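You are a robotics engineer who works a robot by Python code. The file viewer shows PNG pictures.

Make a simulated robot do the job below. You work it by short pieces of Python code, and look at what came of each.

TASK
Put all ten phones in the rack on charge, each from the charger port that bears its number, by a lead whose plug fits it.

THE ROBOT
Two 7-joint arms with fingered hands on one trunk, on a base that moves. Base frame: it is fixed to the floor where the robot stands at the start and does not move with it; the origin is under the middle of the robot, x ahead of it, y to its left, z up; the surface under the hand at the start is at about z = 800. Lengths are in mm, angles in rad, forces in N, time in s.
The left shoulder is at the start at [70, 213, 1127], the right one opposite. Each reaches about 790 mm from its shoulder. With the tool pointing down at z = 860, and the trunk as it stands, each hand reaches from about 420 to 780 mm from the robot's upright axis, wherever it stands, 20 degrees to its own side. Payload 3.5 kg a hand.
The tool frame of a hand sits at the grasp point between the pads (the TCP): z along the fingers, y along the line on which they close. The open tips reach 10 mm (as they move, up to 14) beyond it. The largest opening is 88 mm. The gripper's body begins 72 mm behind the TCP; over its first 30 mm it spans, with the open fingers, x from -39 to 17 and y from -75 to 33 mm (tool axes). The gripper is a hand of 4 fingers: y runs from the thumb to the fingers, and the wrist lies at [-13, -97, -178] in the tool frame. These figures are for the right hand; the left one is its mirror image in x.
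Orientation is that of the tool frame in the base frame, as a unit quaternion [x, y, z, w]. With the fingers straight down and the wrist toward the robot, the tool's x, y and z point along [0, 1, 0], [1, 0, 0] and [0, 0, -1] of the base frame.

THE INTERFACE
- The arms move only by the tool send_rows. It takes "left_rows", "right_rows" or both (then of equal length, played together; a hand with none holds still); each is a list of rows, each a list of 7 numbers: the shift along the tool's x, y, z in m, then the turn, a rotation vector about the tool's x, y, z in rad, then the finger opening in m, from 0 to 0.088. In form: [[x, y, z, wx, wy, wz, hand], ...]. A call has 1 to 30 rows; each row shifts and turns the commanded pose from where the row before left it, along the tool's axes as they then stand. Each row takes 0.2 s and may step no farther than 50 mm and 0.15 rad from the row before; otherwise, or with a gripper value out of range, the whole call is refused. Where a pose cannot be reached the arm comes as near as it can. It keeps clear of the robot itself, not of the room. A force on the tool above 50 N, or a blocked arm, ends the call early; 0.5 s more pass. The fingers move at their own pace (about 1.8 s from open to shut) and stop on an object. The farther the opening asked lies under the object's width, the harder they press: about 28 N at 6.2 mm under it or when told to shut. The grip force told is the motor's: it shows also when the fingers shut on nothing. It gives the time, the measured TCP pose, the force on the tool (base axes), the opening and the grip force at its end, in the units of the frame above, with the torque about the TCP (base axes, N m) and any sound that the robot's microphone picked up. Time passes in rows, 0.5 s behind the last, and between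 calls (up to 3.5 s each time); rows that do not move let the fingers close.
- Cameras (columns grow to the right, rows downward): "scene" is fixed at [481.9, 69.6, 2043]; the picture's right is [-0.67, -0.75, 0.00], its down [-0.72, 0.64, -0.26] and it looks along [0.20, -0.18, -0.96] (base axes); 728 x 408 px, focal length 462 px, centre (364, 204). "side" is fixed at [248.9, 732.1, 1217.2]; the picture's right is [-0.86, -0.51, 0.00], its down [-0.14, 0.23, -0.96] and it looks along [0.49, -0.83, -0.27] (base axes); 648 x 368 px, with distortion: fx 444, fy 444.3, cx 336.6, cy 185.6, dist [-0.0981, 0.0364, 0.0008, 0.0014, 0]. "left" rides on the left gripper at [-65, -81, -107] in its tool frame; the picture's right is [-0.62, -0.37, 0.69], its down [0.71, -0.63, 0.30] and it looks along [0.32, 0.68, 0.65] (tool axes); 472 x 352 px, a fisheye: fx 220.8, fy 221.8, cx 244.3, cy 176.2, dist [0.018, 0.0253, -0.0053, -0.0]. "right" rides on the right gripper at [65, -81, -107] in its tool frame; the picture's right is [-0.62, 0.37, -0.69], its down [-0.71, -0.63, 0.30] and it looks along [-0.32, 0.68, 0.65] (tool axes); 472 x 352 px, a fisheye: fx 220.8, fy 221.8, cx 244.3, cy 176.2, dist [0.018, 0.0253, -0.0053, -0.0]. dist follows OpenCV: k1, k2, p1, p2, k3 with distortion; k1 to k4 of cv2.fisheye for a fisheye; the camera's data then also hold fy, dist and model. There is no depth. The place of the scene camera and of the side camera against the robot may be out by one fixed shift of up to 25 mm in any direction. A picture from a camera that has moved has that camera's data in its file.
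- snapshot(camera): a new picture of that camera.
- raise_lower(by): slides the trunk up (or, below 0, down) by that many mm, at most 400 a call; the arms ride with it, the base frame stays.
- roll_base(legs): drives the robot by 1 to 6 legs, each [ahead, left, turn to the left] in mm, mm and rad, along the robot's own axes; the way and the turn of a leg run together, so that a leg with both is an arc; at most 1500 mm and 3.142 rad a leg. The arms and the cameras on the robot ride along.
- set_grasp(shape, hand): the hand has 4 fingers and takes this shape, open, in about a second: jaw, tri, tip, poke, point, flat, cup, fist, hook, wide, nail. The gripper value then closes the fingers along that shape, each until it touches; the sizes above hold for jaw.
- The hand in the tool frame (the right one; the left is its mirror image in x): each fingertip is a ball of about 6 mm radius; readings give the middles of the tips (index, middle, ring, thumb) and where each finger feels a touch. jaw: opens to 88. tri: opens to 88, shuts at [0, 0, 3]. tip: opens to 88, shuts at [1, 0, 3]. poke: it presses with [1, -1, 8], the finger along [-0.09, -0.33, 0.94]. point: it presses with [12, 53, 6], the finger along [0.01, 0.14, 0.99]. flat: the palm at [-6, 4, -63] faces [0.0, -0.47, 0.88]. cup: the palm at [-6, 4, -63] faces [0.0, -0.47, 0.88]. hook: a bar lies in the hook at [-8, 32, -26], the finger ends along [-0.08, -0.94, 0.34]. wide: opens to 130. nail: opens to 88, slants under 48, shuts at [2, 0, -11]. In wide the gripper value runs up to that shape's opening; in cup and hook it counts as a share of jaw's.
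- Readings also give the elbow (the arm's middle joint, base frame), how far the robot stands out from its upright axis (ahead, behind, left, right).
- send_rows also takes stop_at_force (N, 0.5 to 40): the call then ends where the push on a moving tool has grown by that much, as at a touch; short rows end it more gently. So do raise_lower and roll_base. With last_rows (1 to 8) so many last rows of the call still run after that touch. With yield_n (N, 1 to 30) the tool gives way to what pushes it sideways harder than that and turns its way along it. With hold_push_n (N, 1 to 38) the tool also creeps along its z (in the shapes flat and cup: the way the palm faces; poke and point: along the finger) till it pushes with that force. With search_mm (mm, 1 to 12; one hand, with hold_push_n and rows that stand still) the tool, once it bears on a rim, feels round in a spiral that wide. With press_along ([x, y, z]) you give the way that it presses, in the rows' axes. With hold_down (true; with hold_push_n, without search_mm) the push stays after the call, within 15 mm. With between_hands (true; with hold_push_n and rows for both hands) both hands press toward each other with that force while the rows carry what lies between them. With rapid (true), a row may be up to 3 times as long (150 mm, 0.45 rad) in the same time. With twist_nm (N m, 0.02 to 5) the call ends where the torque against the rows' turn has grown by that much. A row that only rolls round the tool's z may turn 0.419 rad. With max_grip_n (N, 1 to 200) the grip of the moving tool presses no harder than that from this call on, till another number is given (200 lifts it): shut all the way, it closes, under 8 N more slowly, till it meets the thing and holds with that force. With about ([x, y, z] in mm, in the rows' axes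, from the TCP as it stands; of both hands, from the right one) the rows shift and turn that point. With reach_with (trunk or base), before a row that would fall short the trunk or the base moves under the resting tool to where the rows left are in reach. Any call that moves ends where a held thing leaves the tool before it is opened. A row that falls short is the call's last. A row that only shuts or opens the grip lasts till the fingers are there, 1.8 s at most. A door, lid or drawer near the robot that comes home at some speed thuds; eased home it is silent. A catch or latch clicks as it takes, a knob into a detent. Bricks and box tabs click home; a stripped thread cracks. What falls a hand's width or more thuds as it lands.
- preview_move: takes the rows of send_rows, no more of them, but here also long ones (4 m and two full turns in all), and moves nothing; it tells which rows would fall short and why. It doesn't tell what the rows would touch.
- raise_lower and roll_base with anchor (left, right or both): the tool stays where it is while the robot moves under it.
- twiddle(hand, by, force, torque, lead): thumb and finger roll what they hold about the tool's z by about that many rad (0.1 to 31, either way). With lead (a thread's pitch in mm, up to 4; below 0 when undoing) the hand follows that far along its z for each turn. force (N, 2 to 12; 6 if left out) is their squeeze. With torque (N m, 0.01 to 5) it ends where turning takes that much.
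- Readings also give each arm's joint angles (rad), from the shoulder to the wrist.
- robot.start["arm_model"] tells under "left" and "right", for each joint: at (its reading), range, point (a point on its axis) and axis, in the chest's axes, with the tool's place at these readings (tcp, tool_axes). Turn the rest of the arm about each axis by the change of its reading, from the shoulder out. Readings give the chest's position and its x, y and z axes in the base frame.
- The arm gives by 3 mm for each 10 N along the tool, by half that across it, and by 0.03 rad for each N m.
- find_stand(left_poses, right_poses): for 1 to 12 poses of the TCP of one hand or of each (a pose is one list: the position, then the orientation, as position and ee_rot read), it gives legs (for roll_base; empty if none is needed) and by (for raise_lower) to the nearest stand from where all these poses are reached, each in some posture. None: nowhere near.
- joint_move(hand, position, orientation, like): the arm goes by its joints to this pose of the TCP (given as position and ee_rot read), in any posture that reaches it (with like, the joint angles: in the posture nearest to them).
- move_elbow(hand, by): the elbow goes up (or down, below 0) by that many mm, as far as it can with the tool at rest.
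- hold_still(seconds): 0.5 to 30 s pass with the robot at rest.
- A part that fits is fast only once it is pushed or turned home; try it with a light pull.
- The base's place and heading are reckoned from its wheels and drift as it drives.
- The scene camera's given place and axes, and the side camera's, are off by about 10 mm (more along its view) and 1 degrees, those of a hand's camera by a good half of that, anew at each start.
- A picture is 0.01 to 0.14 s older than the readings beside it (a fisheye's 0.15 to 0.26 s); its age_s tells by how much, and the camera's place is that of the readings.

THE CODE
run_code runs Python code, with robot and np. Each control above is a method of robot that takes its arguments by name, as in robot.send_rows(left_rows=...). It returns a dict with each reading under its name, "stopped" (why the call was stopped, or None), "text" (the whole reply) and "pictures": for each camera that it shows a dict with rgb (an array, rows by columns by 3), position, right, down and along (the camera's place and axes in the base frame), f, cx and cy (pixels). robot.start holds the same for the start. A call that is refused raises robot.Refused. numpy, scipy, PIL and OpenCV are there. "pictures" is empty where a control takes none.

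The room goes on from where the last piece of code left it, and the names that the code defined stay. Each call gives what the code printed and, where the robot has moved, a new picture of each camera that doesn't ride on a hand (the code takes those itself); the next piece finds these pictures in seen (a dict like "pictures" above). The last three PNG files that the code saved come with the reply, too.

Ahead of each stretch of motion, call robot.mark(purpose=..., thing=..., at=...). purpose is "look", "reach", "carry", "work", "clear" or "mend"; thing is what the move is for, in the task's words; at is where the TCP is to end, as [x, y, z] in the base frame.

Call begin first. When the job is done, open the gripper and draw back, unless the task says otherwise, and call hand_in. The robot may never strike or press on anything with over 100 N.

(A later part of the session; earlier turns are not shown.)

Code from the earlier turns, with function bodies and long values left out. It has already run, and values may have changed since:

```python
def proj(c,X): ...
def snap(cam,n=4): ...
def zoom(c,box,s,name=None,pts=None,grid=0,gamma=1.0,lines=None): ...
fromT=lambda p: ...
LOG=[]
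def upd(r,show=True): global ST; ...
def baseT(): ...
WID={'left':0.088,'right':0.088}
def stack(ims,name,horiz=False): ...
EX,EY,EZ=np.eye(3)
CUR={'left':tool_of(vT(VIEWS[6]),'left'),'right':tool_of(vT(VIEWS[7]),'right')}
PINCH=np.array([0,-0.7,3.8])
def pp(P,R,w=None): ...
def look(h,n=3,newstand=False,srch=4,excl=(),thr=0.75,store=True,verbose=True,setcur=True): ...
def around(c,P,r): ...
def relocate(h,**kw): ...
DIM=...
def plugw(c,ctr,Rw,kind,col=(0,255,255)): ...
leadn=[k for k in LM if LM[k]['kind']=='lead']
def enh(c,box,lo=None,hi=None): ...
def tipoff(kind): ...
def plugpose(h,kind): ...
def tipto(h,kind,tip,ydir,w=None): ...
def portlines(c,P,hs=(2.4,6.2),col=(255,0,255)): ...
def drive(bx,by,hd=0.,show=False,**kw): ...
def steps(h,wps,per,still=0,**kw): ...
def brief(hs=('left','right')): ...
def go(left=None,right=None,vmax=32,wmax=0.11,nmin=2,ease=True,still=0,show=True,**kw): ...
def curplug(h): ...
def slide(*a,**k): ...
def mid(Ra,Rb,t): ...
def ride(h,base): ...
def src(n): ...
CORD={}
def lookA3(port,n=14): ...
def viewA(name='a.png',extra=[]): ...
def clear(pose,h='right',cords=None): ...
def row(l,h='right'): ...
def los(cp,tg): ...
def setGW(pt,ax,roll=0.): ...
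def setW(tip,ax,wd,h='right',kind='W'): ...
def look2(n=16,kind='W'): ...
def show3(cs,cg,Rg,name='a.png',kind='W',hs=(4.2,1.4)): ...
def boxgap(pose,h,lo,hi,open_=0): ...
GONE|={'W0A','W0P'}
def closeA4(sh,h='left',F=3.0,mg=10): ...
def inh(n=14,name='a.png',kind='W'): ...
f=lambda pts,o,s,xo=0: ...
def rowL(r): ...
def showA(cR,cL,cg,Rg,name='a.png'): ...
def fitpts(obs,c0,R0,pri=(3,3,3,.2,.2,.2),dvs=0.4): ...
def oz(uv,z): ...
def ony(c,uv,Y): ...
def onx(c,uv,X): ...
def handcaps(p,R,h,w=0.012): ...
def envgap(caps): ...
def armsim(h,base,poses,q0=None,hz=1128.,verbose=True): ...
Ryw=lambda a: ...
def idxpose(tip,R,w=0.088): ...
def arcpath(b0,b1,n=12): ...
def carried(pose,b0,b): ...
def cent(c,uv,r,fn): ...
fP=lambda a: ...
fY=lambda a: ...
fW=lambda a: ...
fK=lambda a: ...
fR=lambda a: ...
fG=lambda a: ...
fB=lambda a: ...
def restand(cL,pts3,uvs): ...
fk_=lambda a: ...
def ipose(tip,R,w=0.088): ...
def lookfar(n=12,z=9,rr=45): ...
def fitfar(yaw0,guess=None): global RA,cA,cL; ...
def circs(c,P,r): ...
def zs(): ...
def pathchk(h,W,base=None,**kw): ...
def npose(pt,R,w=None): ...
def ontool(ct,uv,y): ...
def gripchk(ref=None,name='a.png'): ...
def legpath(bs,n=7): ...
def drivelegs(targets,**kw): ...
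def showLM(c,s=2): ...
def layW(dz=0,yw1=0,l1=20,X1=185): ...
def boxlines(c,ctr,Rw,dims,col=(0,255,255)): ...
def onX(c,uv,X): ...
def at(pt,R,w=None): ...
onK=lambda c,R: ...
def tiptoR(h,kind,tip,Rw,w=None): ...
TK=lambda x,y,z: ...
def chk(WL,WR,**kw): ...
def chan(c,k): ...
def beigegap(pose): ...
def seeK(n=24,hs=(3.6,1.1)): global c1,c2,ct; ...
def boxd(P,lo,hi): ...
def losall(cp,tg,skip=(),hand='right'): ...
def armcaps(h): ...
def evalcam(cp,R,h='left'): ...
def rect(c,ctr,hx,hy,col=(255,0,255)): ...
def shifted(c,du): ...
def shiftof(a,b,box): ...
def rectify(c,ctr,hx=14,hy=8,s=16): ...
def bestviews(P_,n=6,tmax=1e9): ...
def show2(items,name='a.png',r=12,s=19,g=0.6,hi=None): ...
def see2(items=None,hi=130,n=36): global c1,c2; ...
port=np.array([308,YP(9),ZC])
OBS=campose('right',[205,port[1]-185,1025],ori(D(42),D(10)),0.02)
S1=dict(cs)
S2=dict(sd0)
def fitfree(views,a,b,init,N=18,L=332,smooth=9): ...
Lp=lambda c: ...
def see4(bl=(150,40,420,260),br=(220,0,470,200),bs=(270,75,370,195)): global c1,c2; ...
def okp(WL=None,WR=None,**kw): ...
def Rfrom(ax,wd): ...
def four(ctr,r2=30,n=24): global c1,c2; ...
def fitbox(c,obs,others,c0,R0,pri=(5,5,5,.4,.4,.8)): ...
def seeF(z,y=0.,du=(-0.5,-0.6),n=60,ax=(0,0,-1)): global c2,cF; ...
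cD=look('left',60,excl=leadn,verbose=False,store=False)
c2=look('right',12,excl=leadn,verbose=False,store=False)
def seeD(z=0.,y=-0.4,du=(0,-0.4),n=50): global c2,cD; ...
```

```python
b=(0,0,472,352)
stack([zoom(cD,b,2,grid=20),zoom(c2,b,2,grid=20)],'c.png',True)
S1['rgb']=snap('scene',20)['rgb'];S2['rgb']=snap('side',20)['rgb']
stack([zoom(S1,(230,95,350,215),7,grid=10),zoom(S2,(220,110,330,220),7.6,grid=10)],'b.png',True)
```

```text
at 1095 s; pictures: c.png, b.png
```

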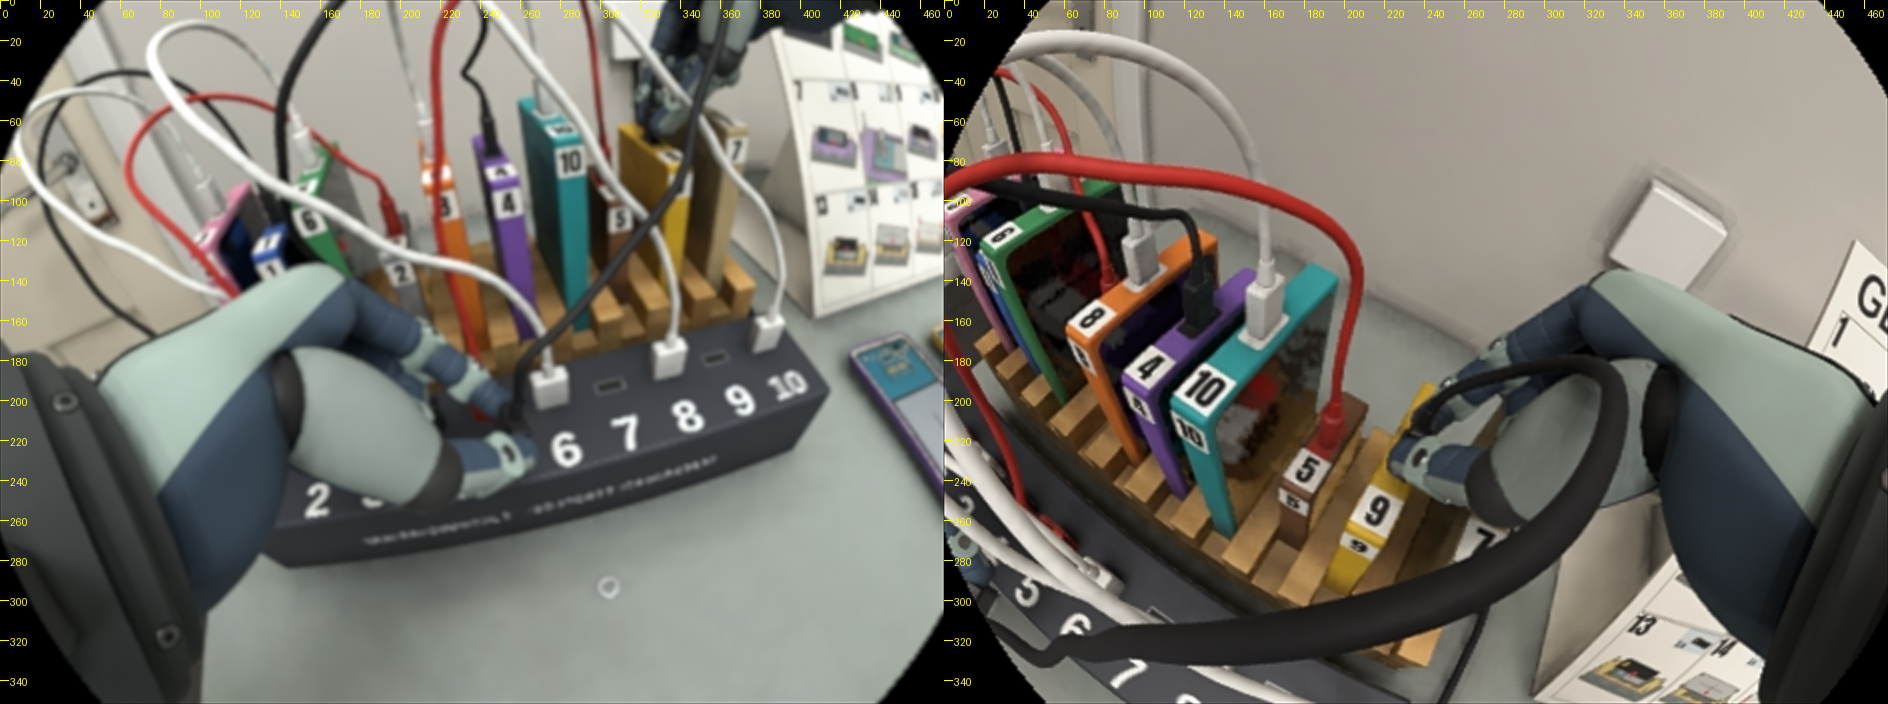

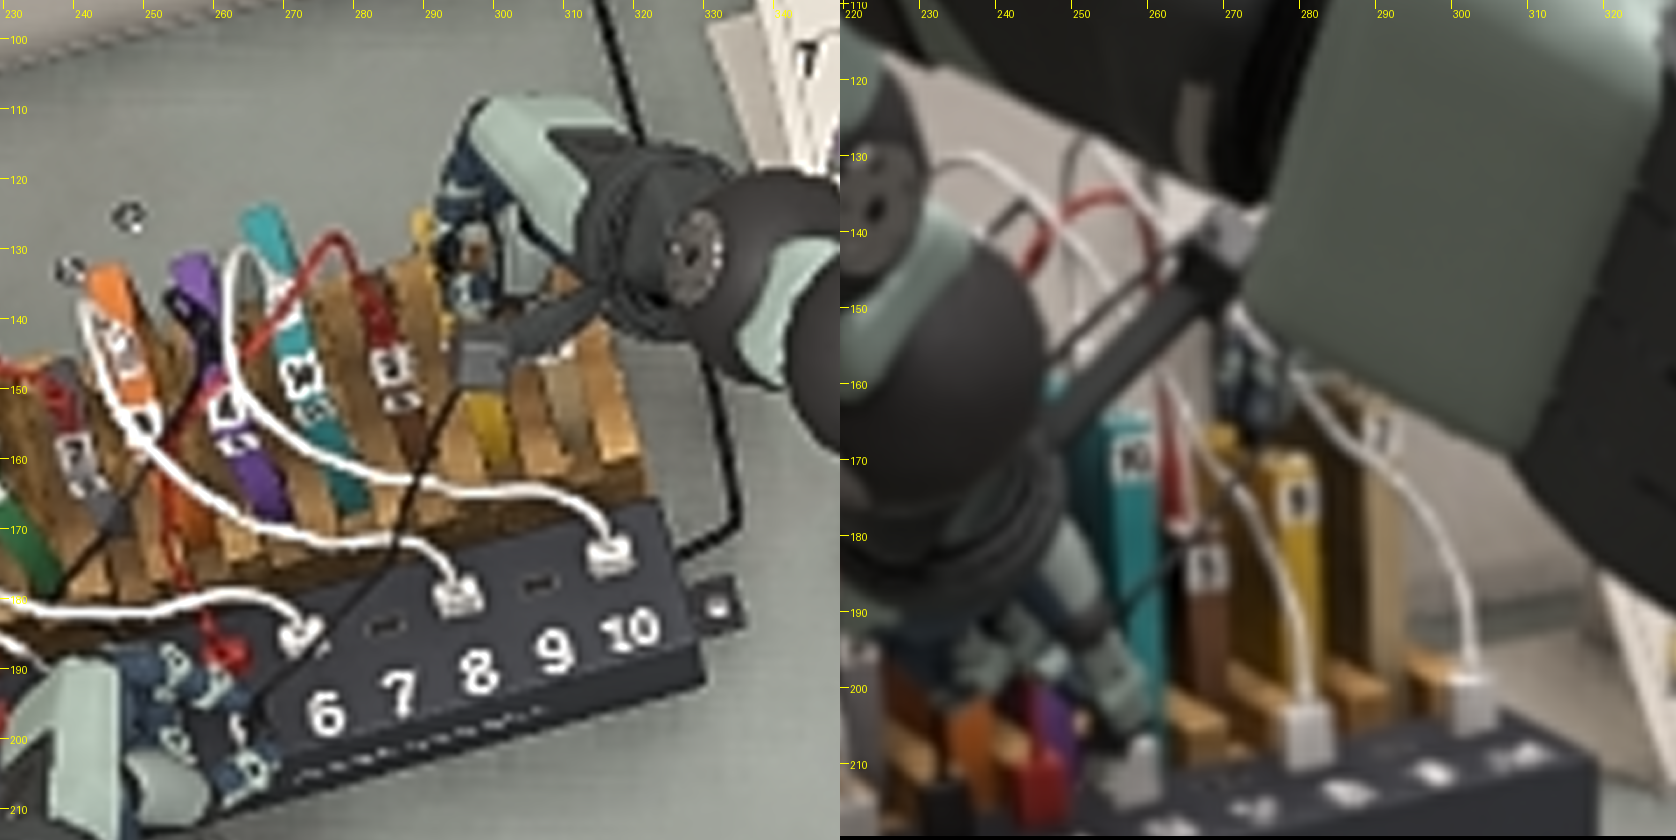

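```python
p,R=CUR['right']
robot.mark(purpose='clear',thing='small plug of the black lead, seated in phone 9',at=fromT(p+[0,-37,37]).tolist())
d=R.T@np.array([0,0,7.5])/1000
r=robot.send_rows(right_rows=[[*map(float,d*0.7),0,0,0,0.0],[*map(float,d*0.3),0,0,0,0.012],[0,0,0,0,0,0,0.02]]);upd(r,False);WID['right']=0.02;CUR['right']=(p+[0,0,1.5],R);brief(['right'])
p,R=CUR['right']
r=steps('right',[(p+[0,-8,10],R),(p+[0,-37,35],R)],[3,8],stop_at_force=1.5)
c1=look('left',12,excl=leadn,verbose=False,store=False);c2=look('right',12,excl=leadn,verbose=False,store=False)
b=(0,0,472,352);stack([zoom(c1,b,2,grid=20),zoom(c2,b,2,grid=20)],'c.png',True)
```

```text
t 1097.1 stopped: None []
  right T [ 401.4 -322.4  955.2] F [0.5 0.3 0.2] w 23.2 g 0.1 q [ 1.87  0.14  0.98  1.02  0.48 -0.16 -0.23] 
t 1099.7 stopped None [] cmd [  0. -37.  35.] read [ -0.51 -35.66  36.4 ] F [-0.76  0.16 -0.6 ] g 0.1 None
at 1100 s; pictures: scene, side, c.png
```

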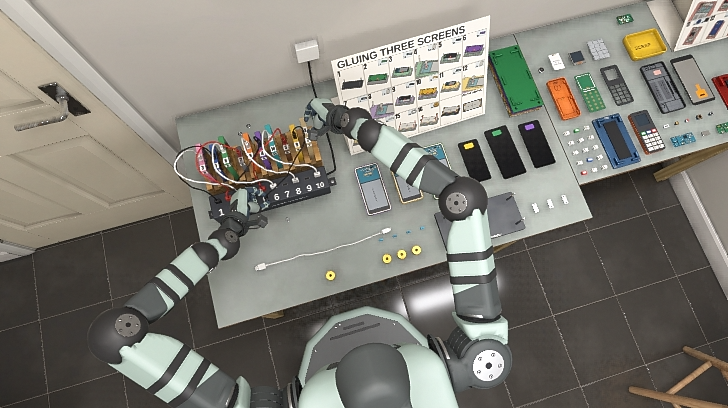

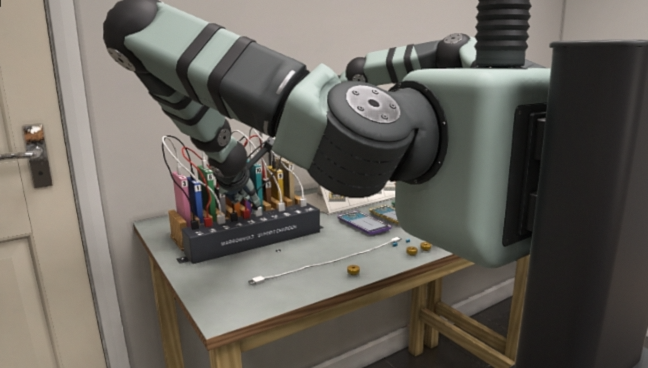

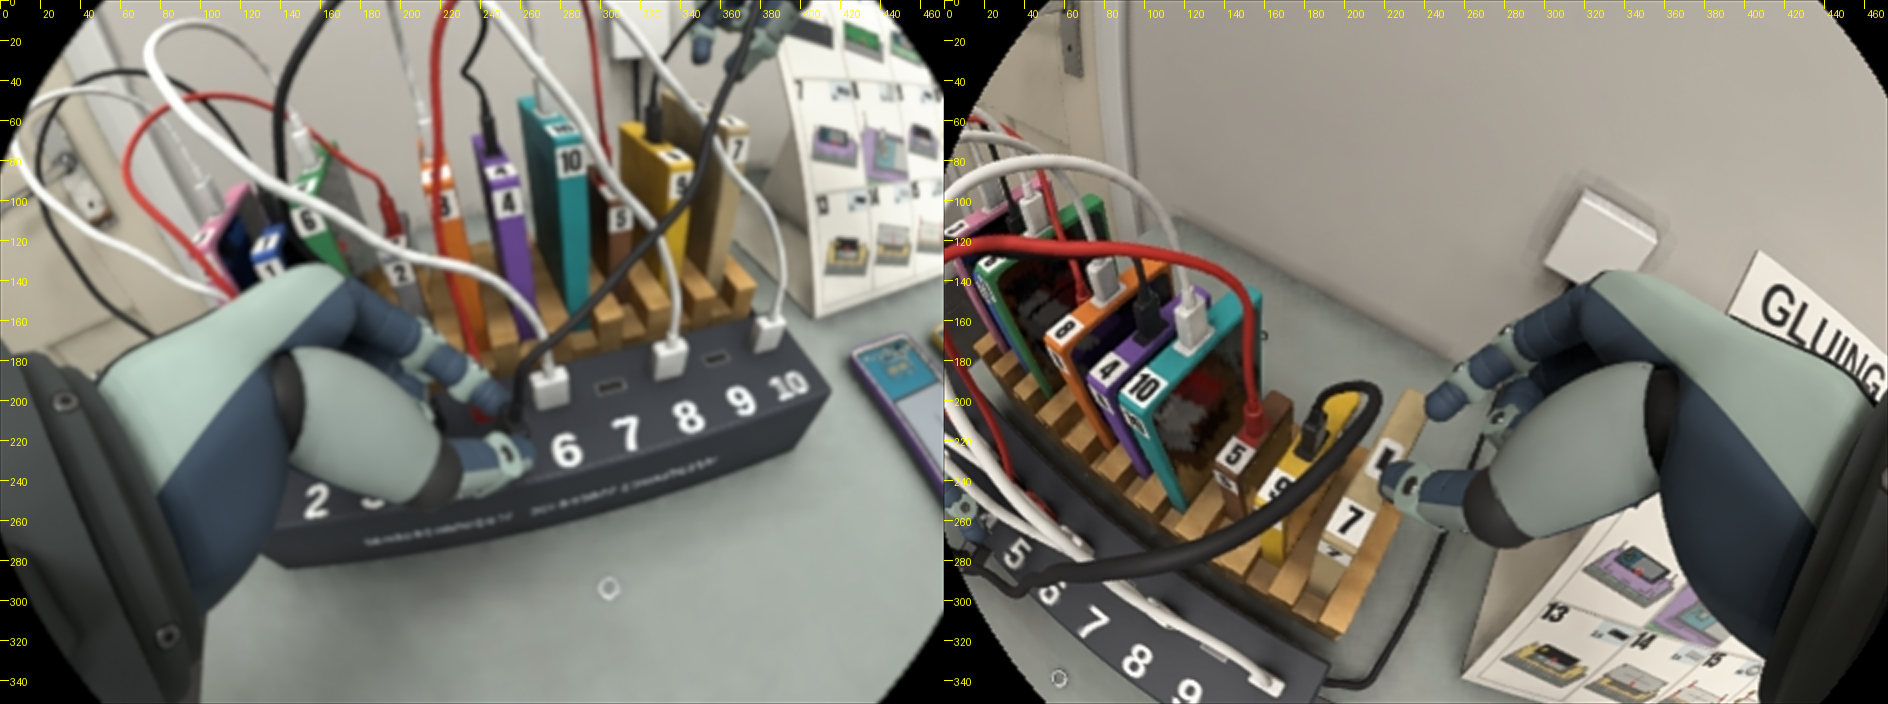

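```python
GONE.add('top8') if isinstance(GONE,set) else GONE.append('top8')
bt=(-305,-482,0.)
for t in (0.25,0.5,0.75,1):
    b_=baseT()*(1-t)+np.array(bt)*t
    Pr=ride('right',b_);Pl=ride('left',b_)
    print(Pr[0].round(),envgap(handcaps(*Pr,'right',0.02)),beigegap(Pr),Pl[0].round(),clear(Pl,'left'))
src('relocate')
```

```text
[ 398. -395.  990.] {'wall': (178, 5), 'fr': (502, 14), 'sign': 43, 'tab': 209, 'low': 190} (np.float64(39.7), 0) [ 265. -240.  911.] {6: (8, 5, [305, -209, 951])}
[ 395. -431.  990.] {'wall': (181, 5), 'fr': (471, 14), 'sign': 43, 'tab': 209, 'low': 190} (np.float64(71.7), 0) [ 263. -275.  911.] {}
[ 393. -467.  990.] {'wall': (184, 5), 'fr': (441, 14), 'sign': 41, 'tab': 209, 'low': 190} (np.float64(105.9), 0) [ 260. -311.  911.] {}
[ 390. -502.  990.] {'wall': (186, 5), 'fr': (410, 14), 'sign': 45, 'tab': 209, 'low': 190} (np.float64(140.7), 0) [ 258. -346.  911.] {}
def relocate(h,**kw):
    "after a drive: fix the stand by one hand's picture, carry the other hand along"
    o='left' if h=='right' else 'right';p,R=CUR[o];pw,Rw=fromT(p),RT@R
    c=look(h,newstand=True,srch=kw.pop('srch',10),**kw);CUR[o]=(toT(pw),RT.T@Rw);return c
at 1100 s; pictures: none, as the robot has not moved
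```

```python
robot.mark(purpose='carry',thing='large plug of the black lead to port 9',at=fromT(tipto('left','A',port+[0,0,3.2],EY)[0]).tolist())
r=drive(*bt)
c1=relocate('left',excl=leadn);c2=look('right',8,excl=leadn)
b=(0,0,472,352);stack([zoom(c1,b,2,grid=20),zoom(c2,b,2,grid=20)],'c.png',True)
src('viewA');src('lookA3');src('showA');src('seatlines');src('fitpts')
brief()
```

```text
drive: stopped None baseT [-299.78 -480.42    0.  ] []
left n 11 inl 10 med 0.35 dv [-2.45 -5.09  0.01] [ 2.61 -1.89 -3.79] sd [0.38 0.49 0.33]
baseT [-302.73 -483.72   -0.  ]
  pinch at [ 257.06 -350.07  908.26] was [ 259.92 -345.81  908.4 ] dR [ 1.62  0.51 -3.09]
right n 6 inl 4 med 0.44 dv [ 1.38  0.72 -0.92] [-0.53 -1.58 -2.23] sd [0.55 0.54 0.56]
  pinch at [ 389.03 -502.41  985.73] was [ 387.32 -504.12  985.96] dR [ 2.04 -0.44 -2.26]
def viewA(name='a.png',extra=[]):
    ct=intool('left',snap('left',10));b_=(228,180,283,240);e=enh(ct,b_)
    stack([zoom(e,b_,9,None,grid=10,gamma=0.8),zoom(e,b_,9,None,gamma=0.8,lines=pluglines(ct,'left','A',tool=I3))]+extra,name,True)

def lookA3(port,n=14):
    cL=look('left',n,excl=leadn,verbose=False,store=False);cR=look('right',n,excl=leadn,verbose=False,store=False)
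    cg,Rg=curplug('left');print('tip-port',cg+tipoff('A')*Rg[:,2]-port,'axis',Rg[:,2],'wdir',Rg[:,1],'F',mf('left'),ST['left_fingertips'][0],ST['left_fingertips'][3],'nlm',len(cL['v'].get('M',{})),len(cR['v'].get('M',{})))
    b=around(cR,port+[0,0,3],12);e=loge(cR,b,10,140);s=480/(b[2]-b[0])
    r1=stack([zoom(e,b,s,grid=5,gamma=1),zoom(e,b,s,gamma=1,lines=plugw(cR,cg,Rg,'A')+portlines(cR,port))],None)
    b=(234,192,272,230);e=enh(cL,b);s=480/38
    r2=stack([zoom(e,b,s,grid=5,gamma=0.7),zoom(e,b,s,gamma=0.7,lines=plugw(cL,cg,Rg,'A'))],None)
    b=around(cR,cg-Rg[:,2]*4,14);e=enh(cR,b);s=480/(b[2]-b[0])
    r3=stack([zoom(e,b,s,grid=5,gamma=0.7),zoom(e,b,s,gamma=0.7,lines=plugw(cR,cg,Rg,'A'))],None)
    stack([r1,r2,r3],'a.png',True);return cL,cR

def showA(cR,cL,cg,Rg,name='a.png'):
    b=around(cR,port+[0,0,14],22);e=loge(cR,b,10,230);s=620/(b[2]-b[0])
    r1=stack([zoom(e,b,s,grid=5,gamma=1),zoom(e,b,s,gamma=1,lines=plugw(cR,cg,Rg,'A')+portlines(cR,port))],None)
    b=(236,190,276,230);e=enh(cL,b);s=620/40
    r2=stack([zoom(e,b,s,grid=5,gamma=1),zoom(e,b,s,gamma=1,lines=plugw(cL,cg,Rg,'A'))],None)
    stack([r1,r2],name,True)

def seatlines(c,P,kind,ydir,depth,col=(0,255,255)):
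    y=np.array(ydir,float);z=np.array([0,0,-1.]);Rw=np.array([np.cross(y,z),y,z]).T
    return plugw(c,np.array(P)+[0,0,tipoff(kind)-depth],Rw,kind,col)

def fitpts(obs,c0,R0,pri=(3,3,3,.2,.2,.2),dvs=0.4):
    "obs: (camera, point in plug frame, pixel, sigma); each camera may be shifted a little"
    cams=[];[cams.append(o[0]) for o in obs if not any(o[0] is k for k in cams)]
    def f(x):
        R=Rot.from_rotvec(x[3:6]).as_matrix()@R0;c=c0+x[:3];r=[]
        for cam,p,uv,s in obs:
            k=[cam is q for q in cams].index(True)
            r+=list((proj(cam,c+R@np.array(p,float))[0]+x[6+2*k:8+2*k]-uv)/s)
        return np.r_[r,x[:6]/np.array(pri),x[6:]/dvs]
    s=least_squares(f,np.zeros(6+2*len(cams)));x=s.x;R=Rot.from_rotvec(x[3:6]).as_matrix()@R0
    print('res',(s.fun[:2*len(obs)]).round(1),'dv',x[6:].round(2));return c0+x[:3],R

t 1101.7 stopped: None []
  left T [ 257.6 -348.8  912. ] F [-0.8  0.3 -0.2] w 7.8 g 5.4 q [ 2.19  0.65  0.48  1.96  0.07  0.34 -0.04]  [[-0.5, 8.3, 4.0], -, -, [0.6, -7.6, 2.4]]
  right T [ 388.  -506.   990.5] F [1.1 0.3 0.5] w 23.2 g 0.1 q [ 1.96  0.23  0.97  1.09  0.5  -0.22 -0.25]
at 1102 s; pictures: scene, side, c.png
```

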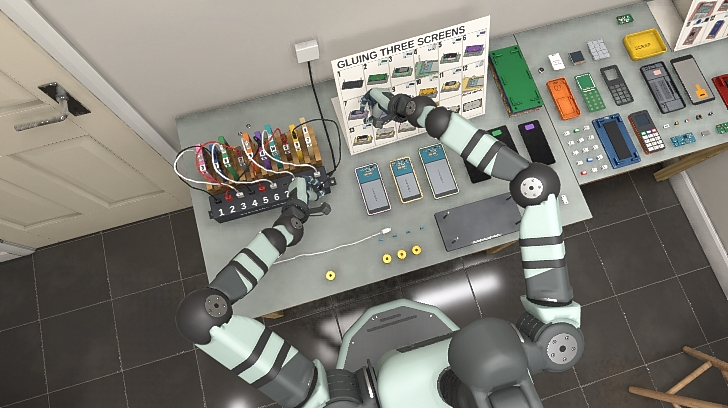

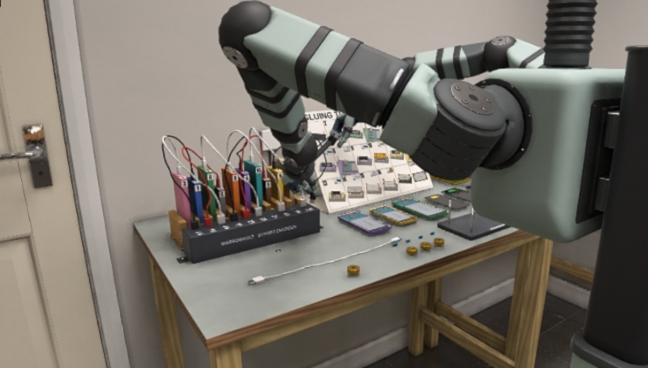

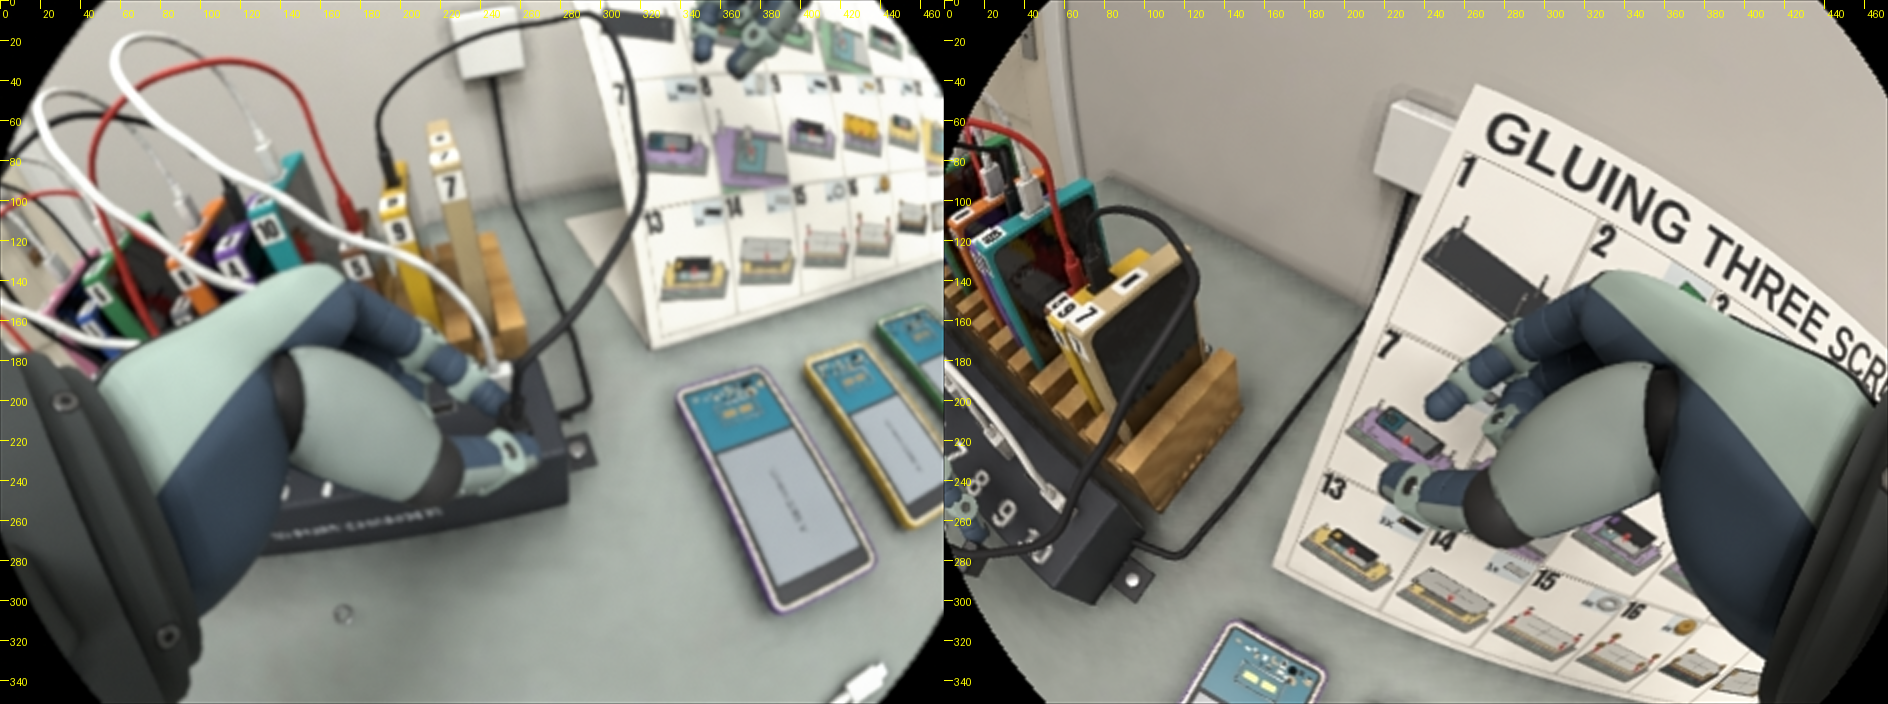

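```python
viewA('a.png')
CORD.pop(9,None)
pL,RL=CUR['left'];Hh=tipto('left','A',port+[0,0,4.5],EY)
WL=[pp([259,-333,912],mid(RL,Hh[1],0.4)),pp([277,-321,906],mid(RL,Hh[1],0.88)),pp(Hh[0]+Hh[1]@PINCH+[-10,0,7],Hh[1]),Hh]
R0=CUR['right'][1]
WR=[pp([355,-505,985],mid(R0,OBS[1],0.35)),pp([315,-497,955],mid(R0,OBS[1],0.7)),pp([297,-488,922],mid(R0,OBS[1],0.93)),OBS]
chk(WL,WR);print(okp(WL,WR))
```

```text
0 L [ 257. -350.  908.] R [ 389. -502.  986.] d 215 gap 174 {} {}
1 L [ 257. -348.  909.] R [ 386. -503.  986.] d 215 gap 172 {} {}
2 L [ 257. -345.  910.] R [ 381. -504.  986.] d 214 gap 168 {} {}
3 L [ 258. -342.  911.] R [ 374. -504.  986.] d 213 gap 163 {} {}
4 L [ 258. -338.  911.] R [ 367. -505.  985.] d 212 gap 157 {} {}
5 L [ 259. -335.  912.] R [ 361. -505.  985.] d 211 gap 150 {} {}
6 L [ 259. -333.  912.] R [ 354. -505.  985.] d 209 gap 143 {} {}
7 L [ 260. -330.  912.] R [ 348. -505.  984.] d 208 gap 134 {} {}
8 L [ 262. -328.  911.] R [ 342. -504.  981.] d 205 gap 124 {} {}
9 L [ 265. -326.  910.] R [ 336. -503.  976.] d 202 gap 112 {} {}
10 L [ 268. -324.  909.] R [ 330. -501.  970.] d 197 gap 100 {} {}
11 L [ 272. -322.  908.] R [ 323. -499.  963.] d 192 gap 88 {} {}
12 L [ 277. -321.  906.] R [ 315. -497.  955.] d 186 gap 76 {} {}
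13 L [ 287. -320.  901.] R [ 304. -492.  938.] d 176 gap 66 {} {}
14 L [ 298. -320.  895.] R [ 296. -487.  919.] d 168 gap 64 {10: (15, 1, [309, -350, 904])} {}
15 L [ 306. -320.  889.] R [ 292. -485.  908.] d 166 gap 61 {8: (12, 3, [309, -289, 892]), 10: (7, 1, [308, -350, 898])} {}
True
at 1102 s; pictures: scene, side, a.png
```

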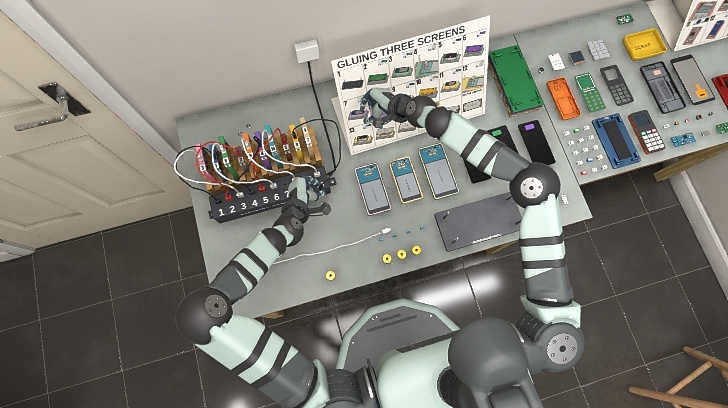

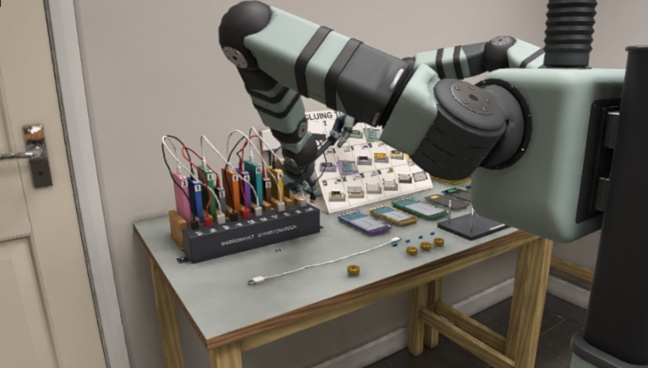

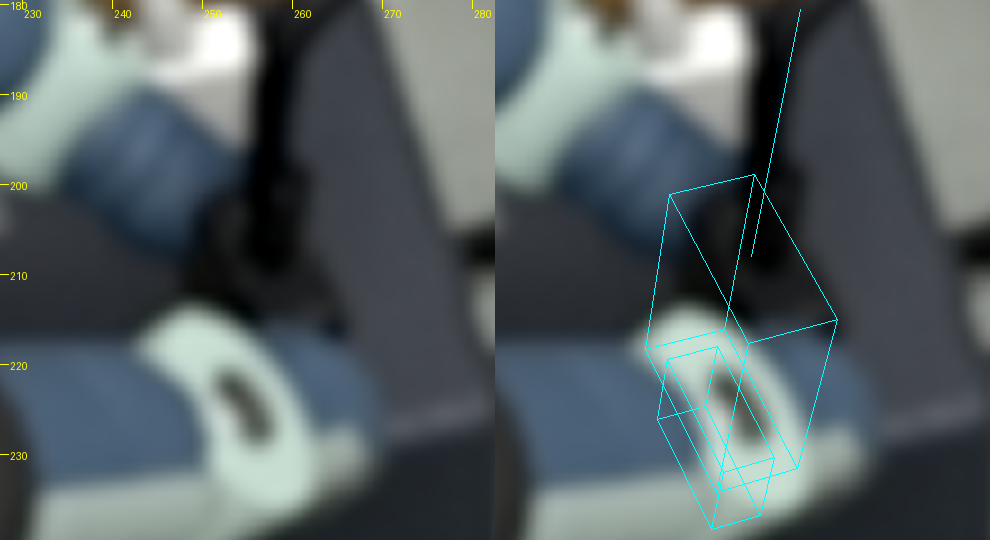

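```python
r=go(WL,WR,still=2)
```

```text
t 1105.8 stopped: None []
  left T [ 302.7 -320.8  891.7] F [-0.1 -0.1  0.3] w 9.5 g 5.4 q [ 1.96 -0.25  0.5   1.55  1.29  0.26  2.1 ]  [[-0.1, 8.1, 3.2], -, -, [0.0, -8.6, 2.5]]
  right T [ 293.4 -485.7  914.5] F [ 0.  -0.1 -0. ] w 23.2 g 0.1 q [ 2.    0.22  0.79  1.36  0.29 -0.32 -0.81]
at 1106 s; pictures: scene, side
```

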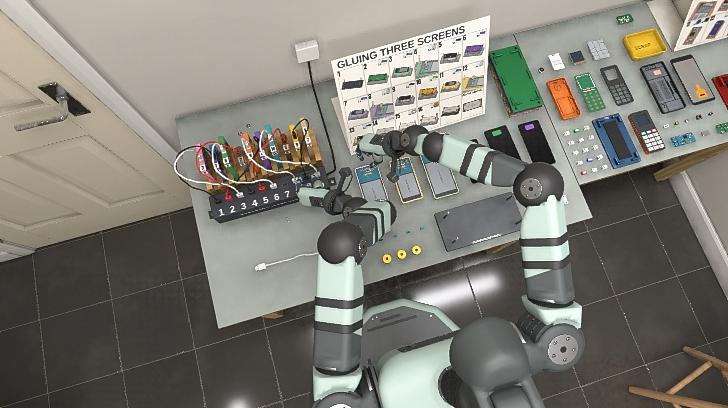

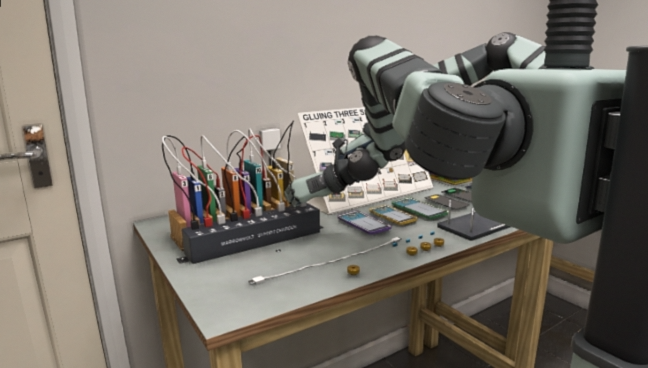

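```python
cL,cR=lookA3(port,n=30)
b=(0,0,472,352);stack([zoom(cL,b,2,grid=20),zoom(cR,b,2,grid=20)],'c.png',True)
```

```text
tip-port [-0.32 -0.1   4.71] axis [-0. -0. -1.] wdir [-0.  1. -0.] F [-0.09 -0.1   0.31] [0.7, 10.8, 3.4] [0.9, -12.6, 1.8] nlm 12 9
at 1106 s; pictures: a.png, c.png
```

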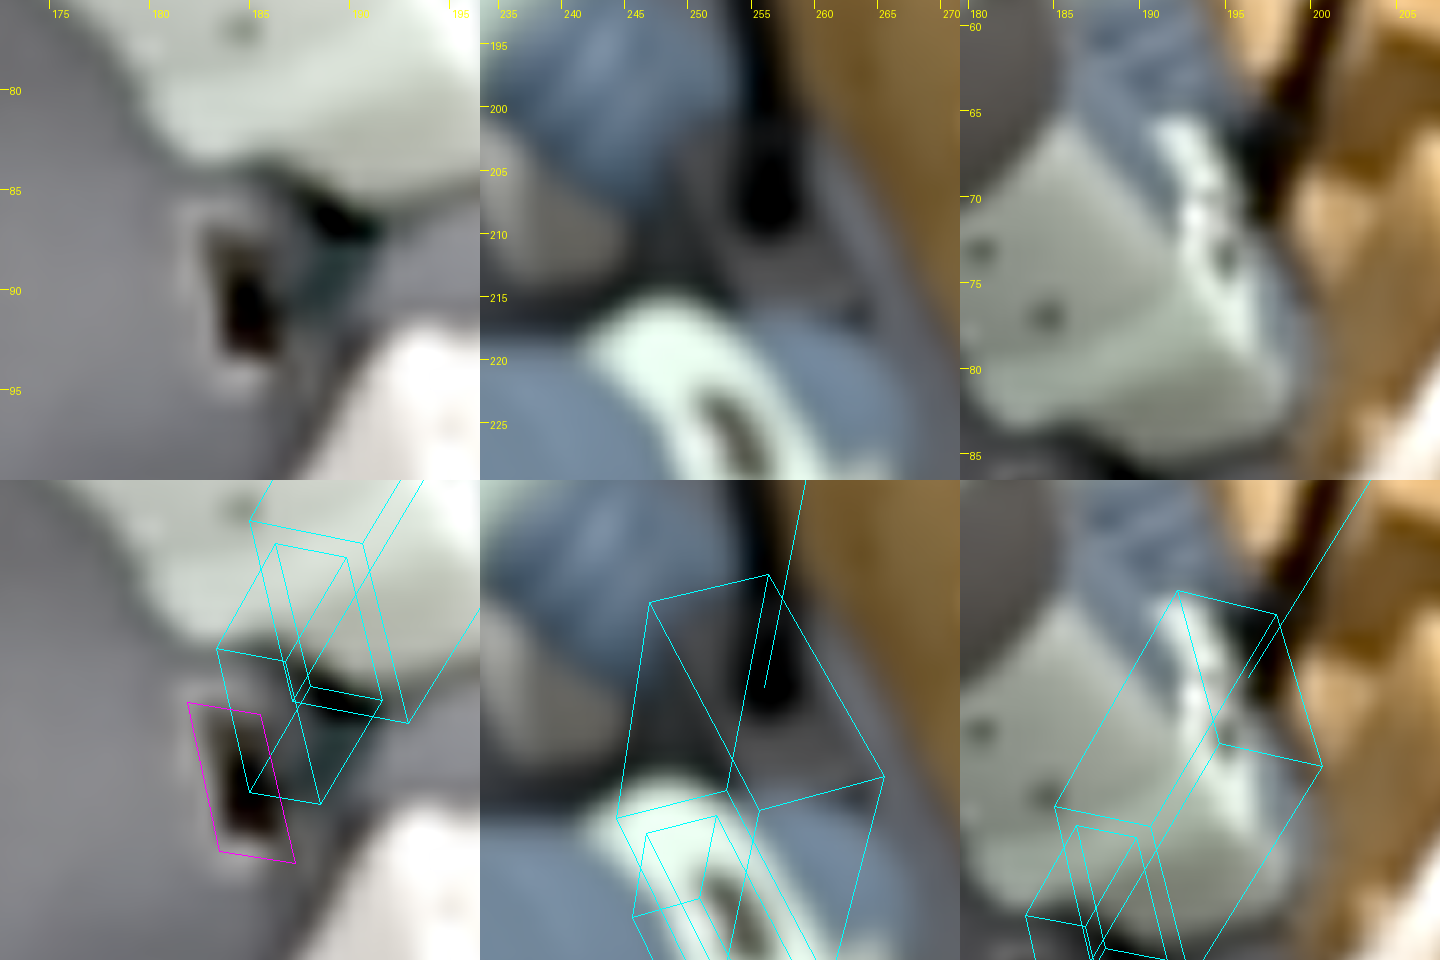

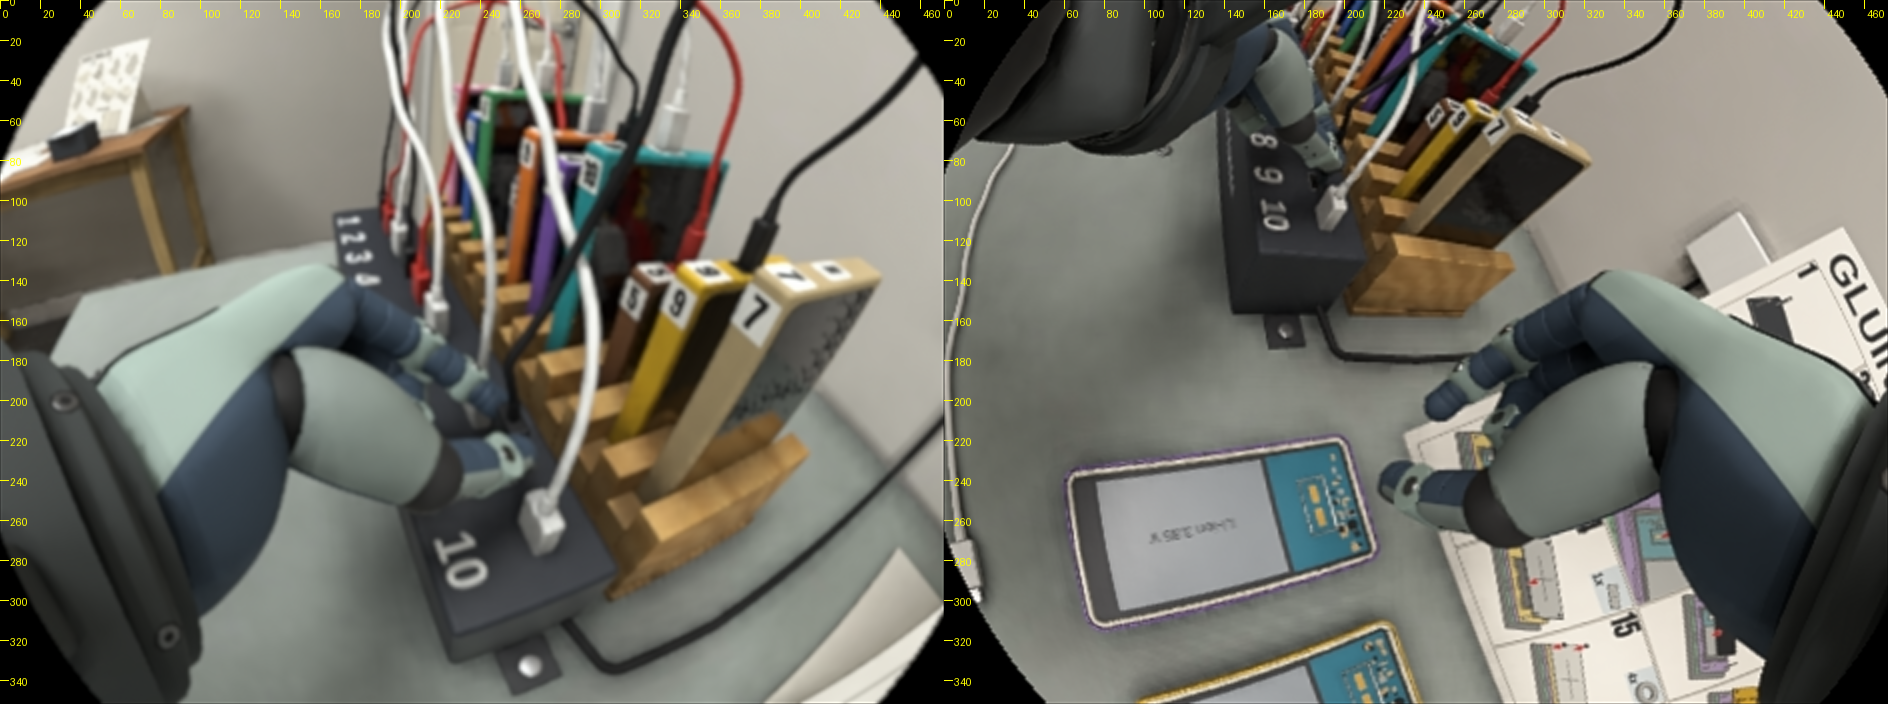

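```python
cR=look('right',60,excl=leadn,verbose=False,store=False);cL=look('left',40,excl=leadn,verbose=False,store=False)
cg,Rg=curplug('left');print(DIM['A'],tipoff('A'),Rg.round(2))
b=(178,80,198,100)
b2=(242,194,270,222)
stack([zoom(enh(cR,b,lo=5,hi=75),b,30,grid=2),zoom(enh(cR,b,lo=5,hi=75),b,30,lines=plugw(cR,cg,Rg,'A')+portlines(cR,port)),zoom(enh(cL,b2,lo=10,hi=70),b2,21.4,grid=2)],'a.png',True)
for d in np.eye(3): print(proj(cR,port+d)[0]-proj(cR,port)[0])
```

```text
((7.2, 15.1, 19.2), (4.5, 12, 8.5)) 18.1 [[-1. -0. -0.]
 [-0.  1. -0.]
 [ 0. -0. -1.]]
[0.78 0.13]
[-0.14 -0.6 ]
[ 0.34 -0.59]
at 1106 s; pictures: a.png
```

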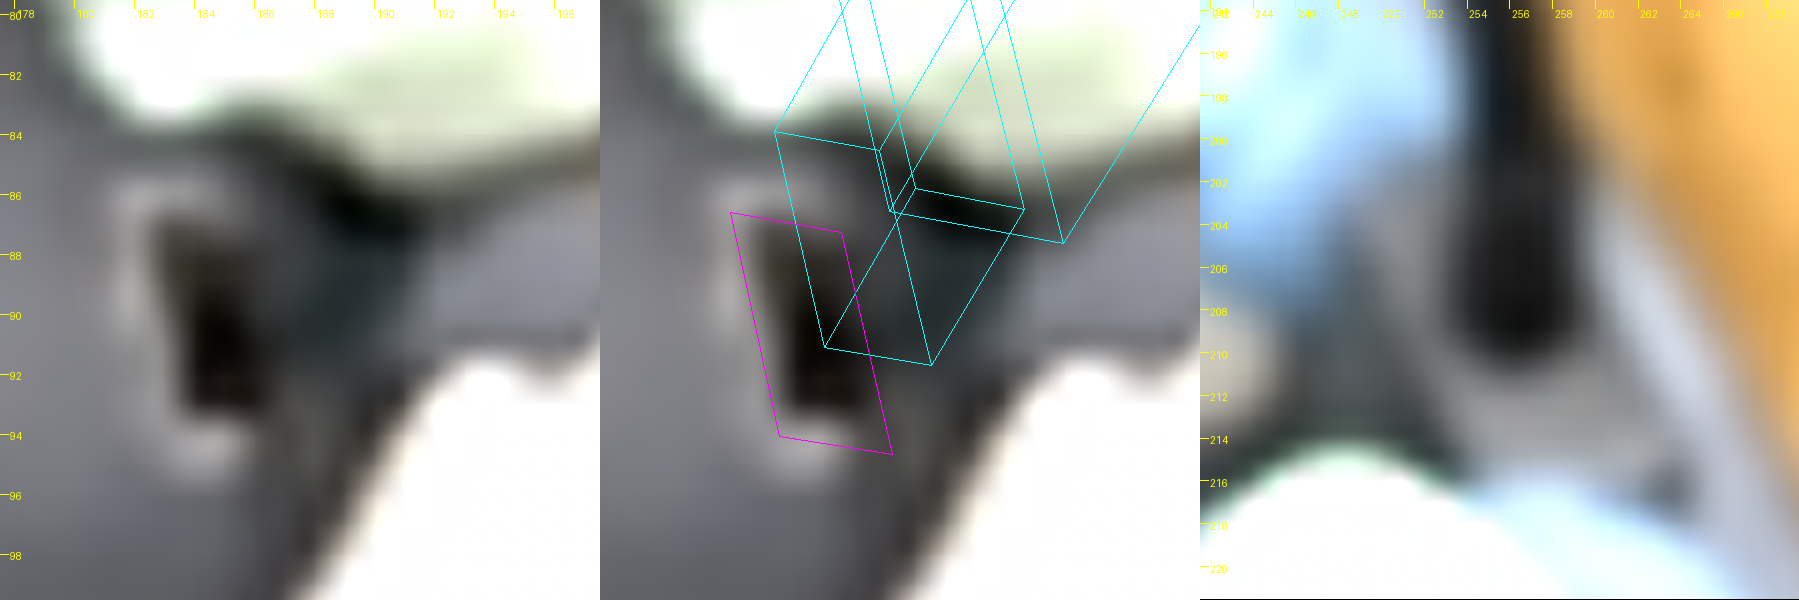

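```python
t0,_=plugpose('left','A')
setW(t0+[1.2,-0.9,-0.3],(0.035,-0.025,-1),EY,'left','A')
H1=tipto('left','A',port+[0,-0.5,2.0],EY);H2=tipto('left','A',port+[0,-0.5,-0.6],EY)
r=steps('left',[H1[:2]],[3],still=2)
cR=look('right',50,excl=leadn,verbose=False,store=False);cL=look('left',20,excl=leadn,verbose=False,store=False)
def seeA(name='a.png',hi=75):
    cg,Rg=curplug('left');print('tip-port',plugpose('left','A')[0]-port,Rg[:,2],row(LOG[-1],'left'))
    b=around(cR,port+[0,0,4],11);b2=(242,194,270,222)
    stack([zoom(enh(cR,b,lo=5,hi=hi),b,27,grid=2),zoom(enh(cR,b,lo=5,hi=hi),b,27,lines=plugw(cR,cg,Rg,'A')+portlines(cR,port)),zoom(enh(cL,b2,lo=10,hi=hi),b2,21.2,grid=2,lines=plugw(cL,cg,Rg,'A'))],name,True)
seeA()
```

```text
t 1107.0 stopped None [] cmd [ 0.02 -0.13 -2.26] read [ 1.66 -0.15 -2.8 ] F [ 0.18 -0.03 -0.26] g 5.6 left_touch: [[-0.1, 8.1, 2.4], -, -, [0.8, -8.0, 3.7]]
tip-port [ 1.23 -0.06  1.33] [ 0.  0. -1.]  1107.0 z  888.9 xy[ 864.5 -112.5] F[ 0.2 -0.  -0.3] g  5.6 w  9.4 I[0.7, 10.8, 3.4] T[0.9, -12.6, 1.8] tc[-0.1, 8.1, 2.4][0.8, -8.0, 3.7]
at 1107 s; pictures: scene, side, a.png
```

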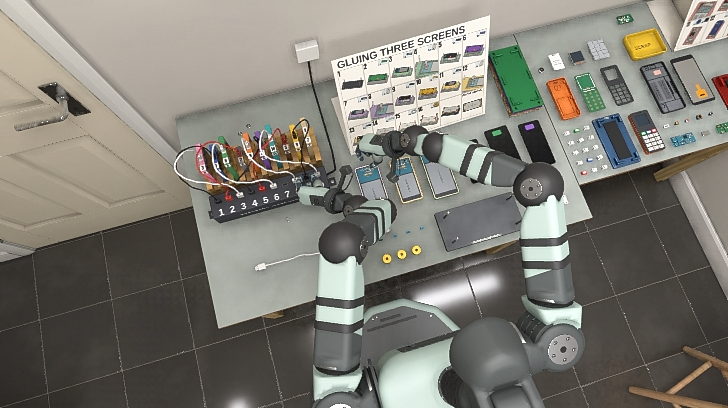

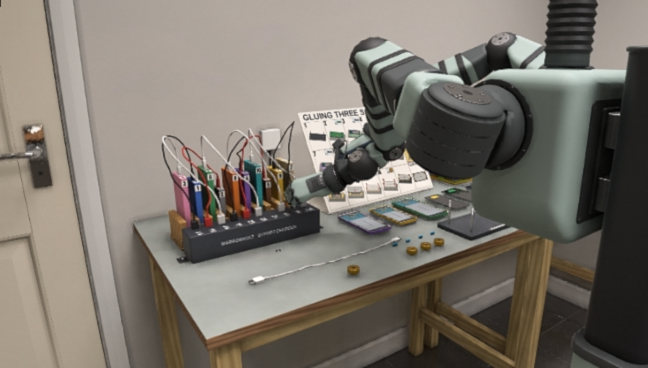

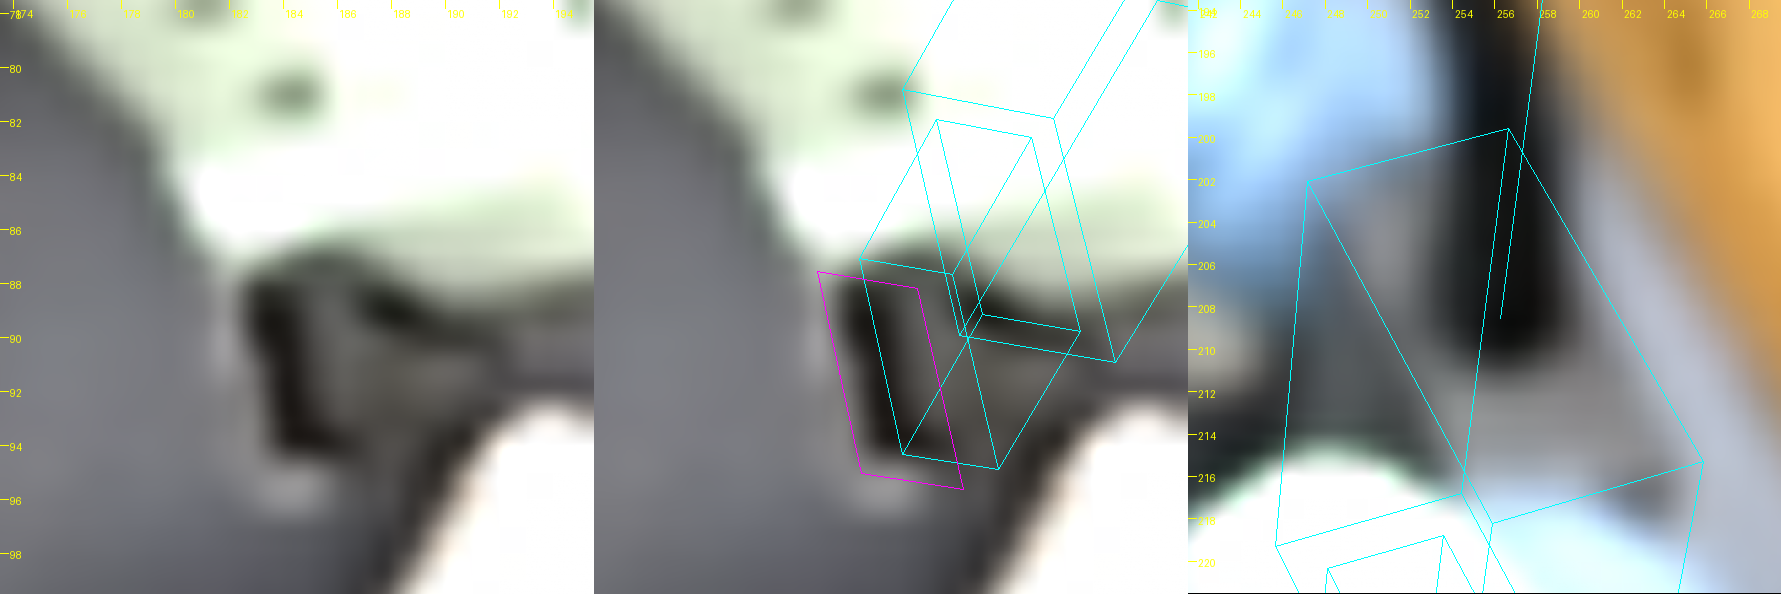

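```python
p,R=CUR['left']
r=steps('left',[(p+[-1.4,-0.6,-0.6],R)],[2],still=2)
cR=look('right',50,excl=leadn,verbose=False,store=False);cL=look('left',20,excl=leadn,verbose=False,store=False)
seeA()
```

```text
t 1108.1 stopped None [] cmd [-1.4 -0.6 -0.6] read [-1.83 -0.17  0.7 ] F [-0.49  0.12  1.22] g 5.2 left_touch: [[0.2, 8.2, 4.0], -, -, [1.3, -8.4, 3.2]]
tip-port [-0.49 -0.73  1.14] [ 0.  0. -1.]  1108.1 z  889.6 xy[ 862.8 -111.8] F[-0.5  0.1  1.2] g  5.2 w  8.7 I[0.7, 10.8, 3.4] T[1.1, -12.4, 3.4] tc[0.2, 8.2, 4.0][1.3, -8.4, 3.2]
at 1108 s; pictures: scene, side, a.png
```

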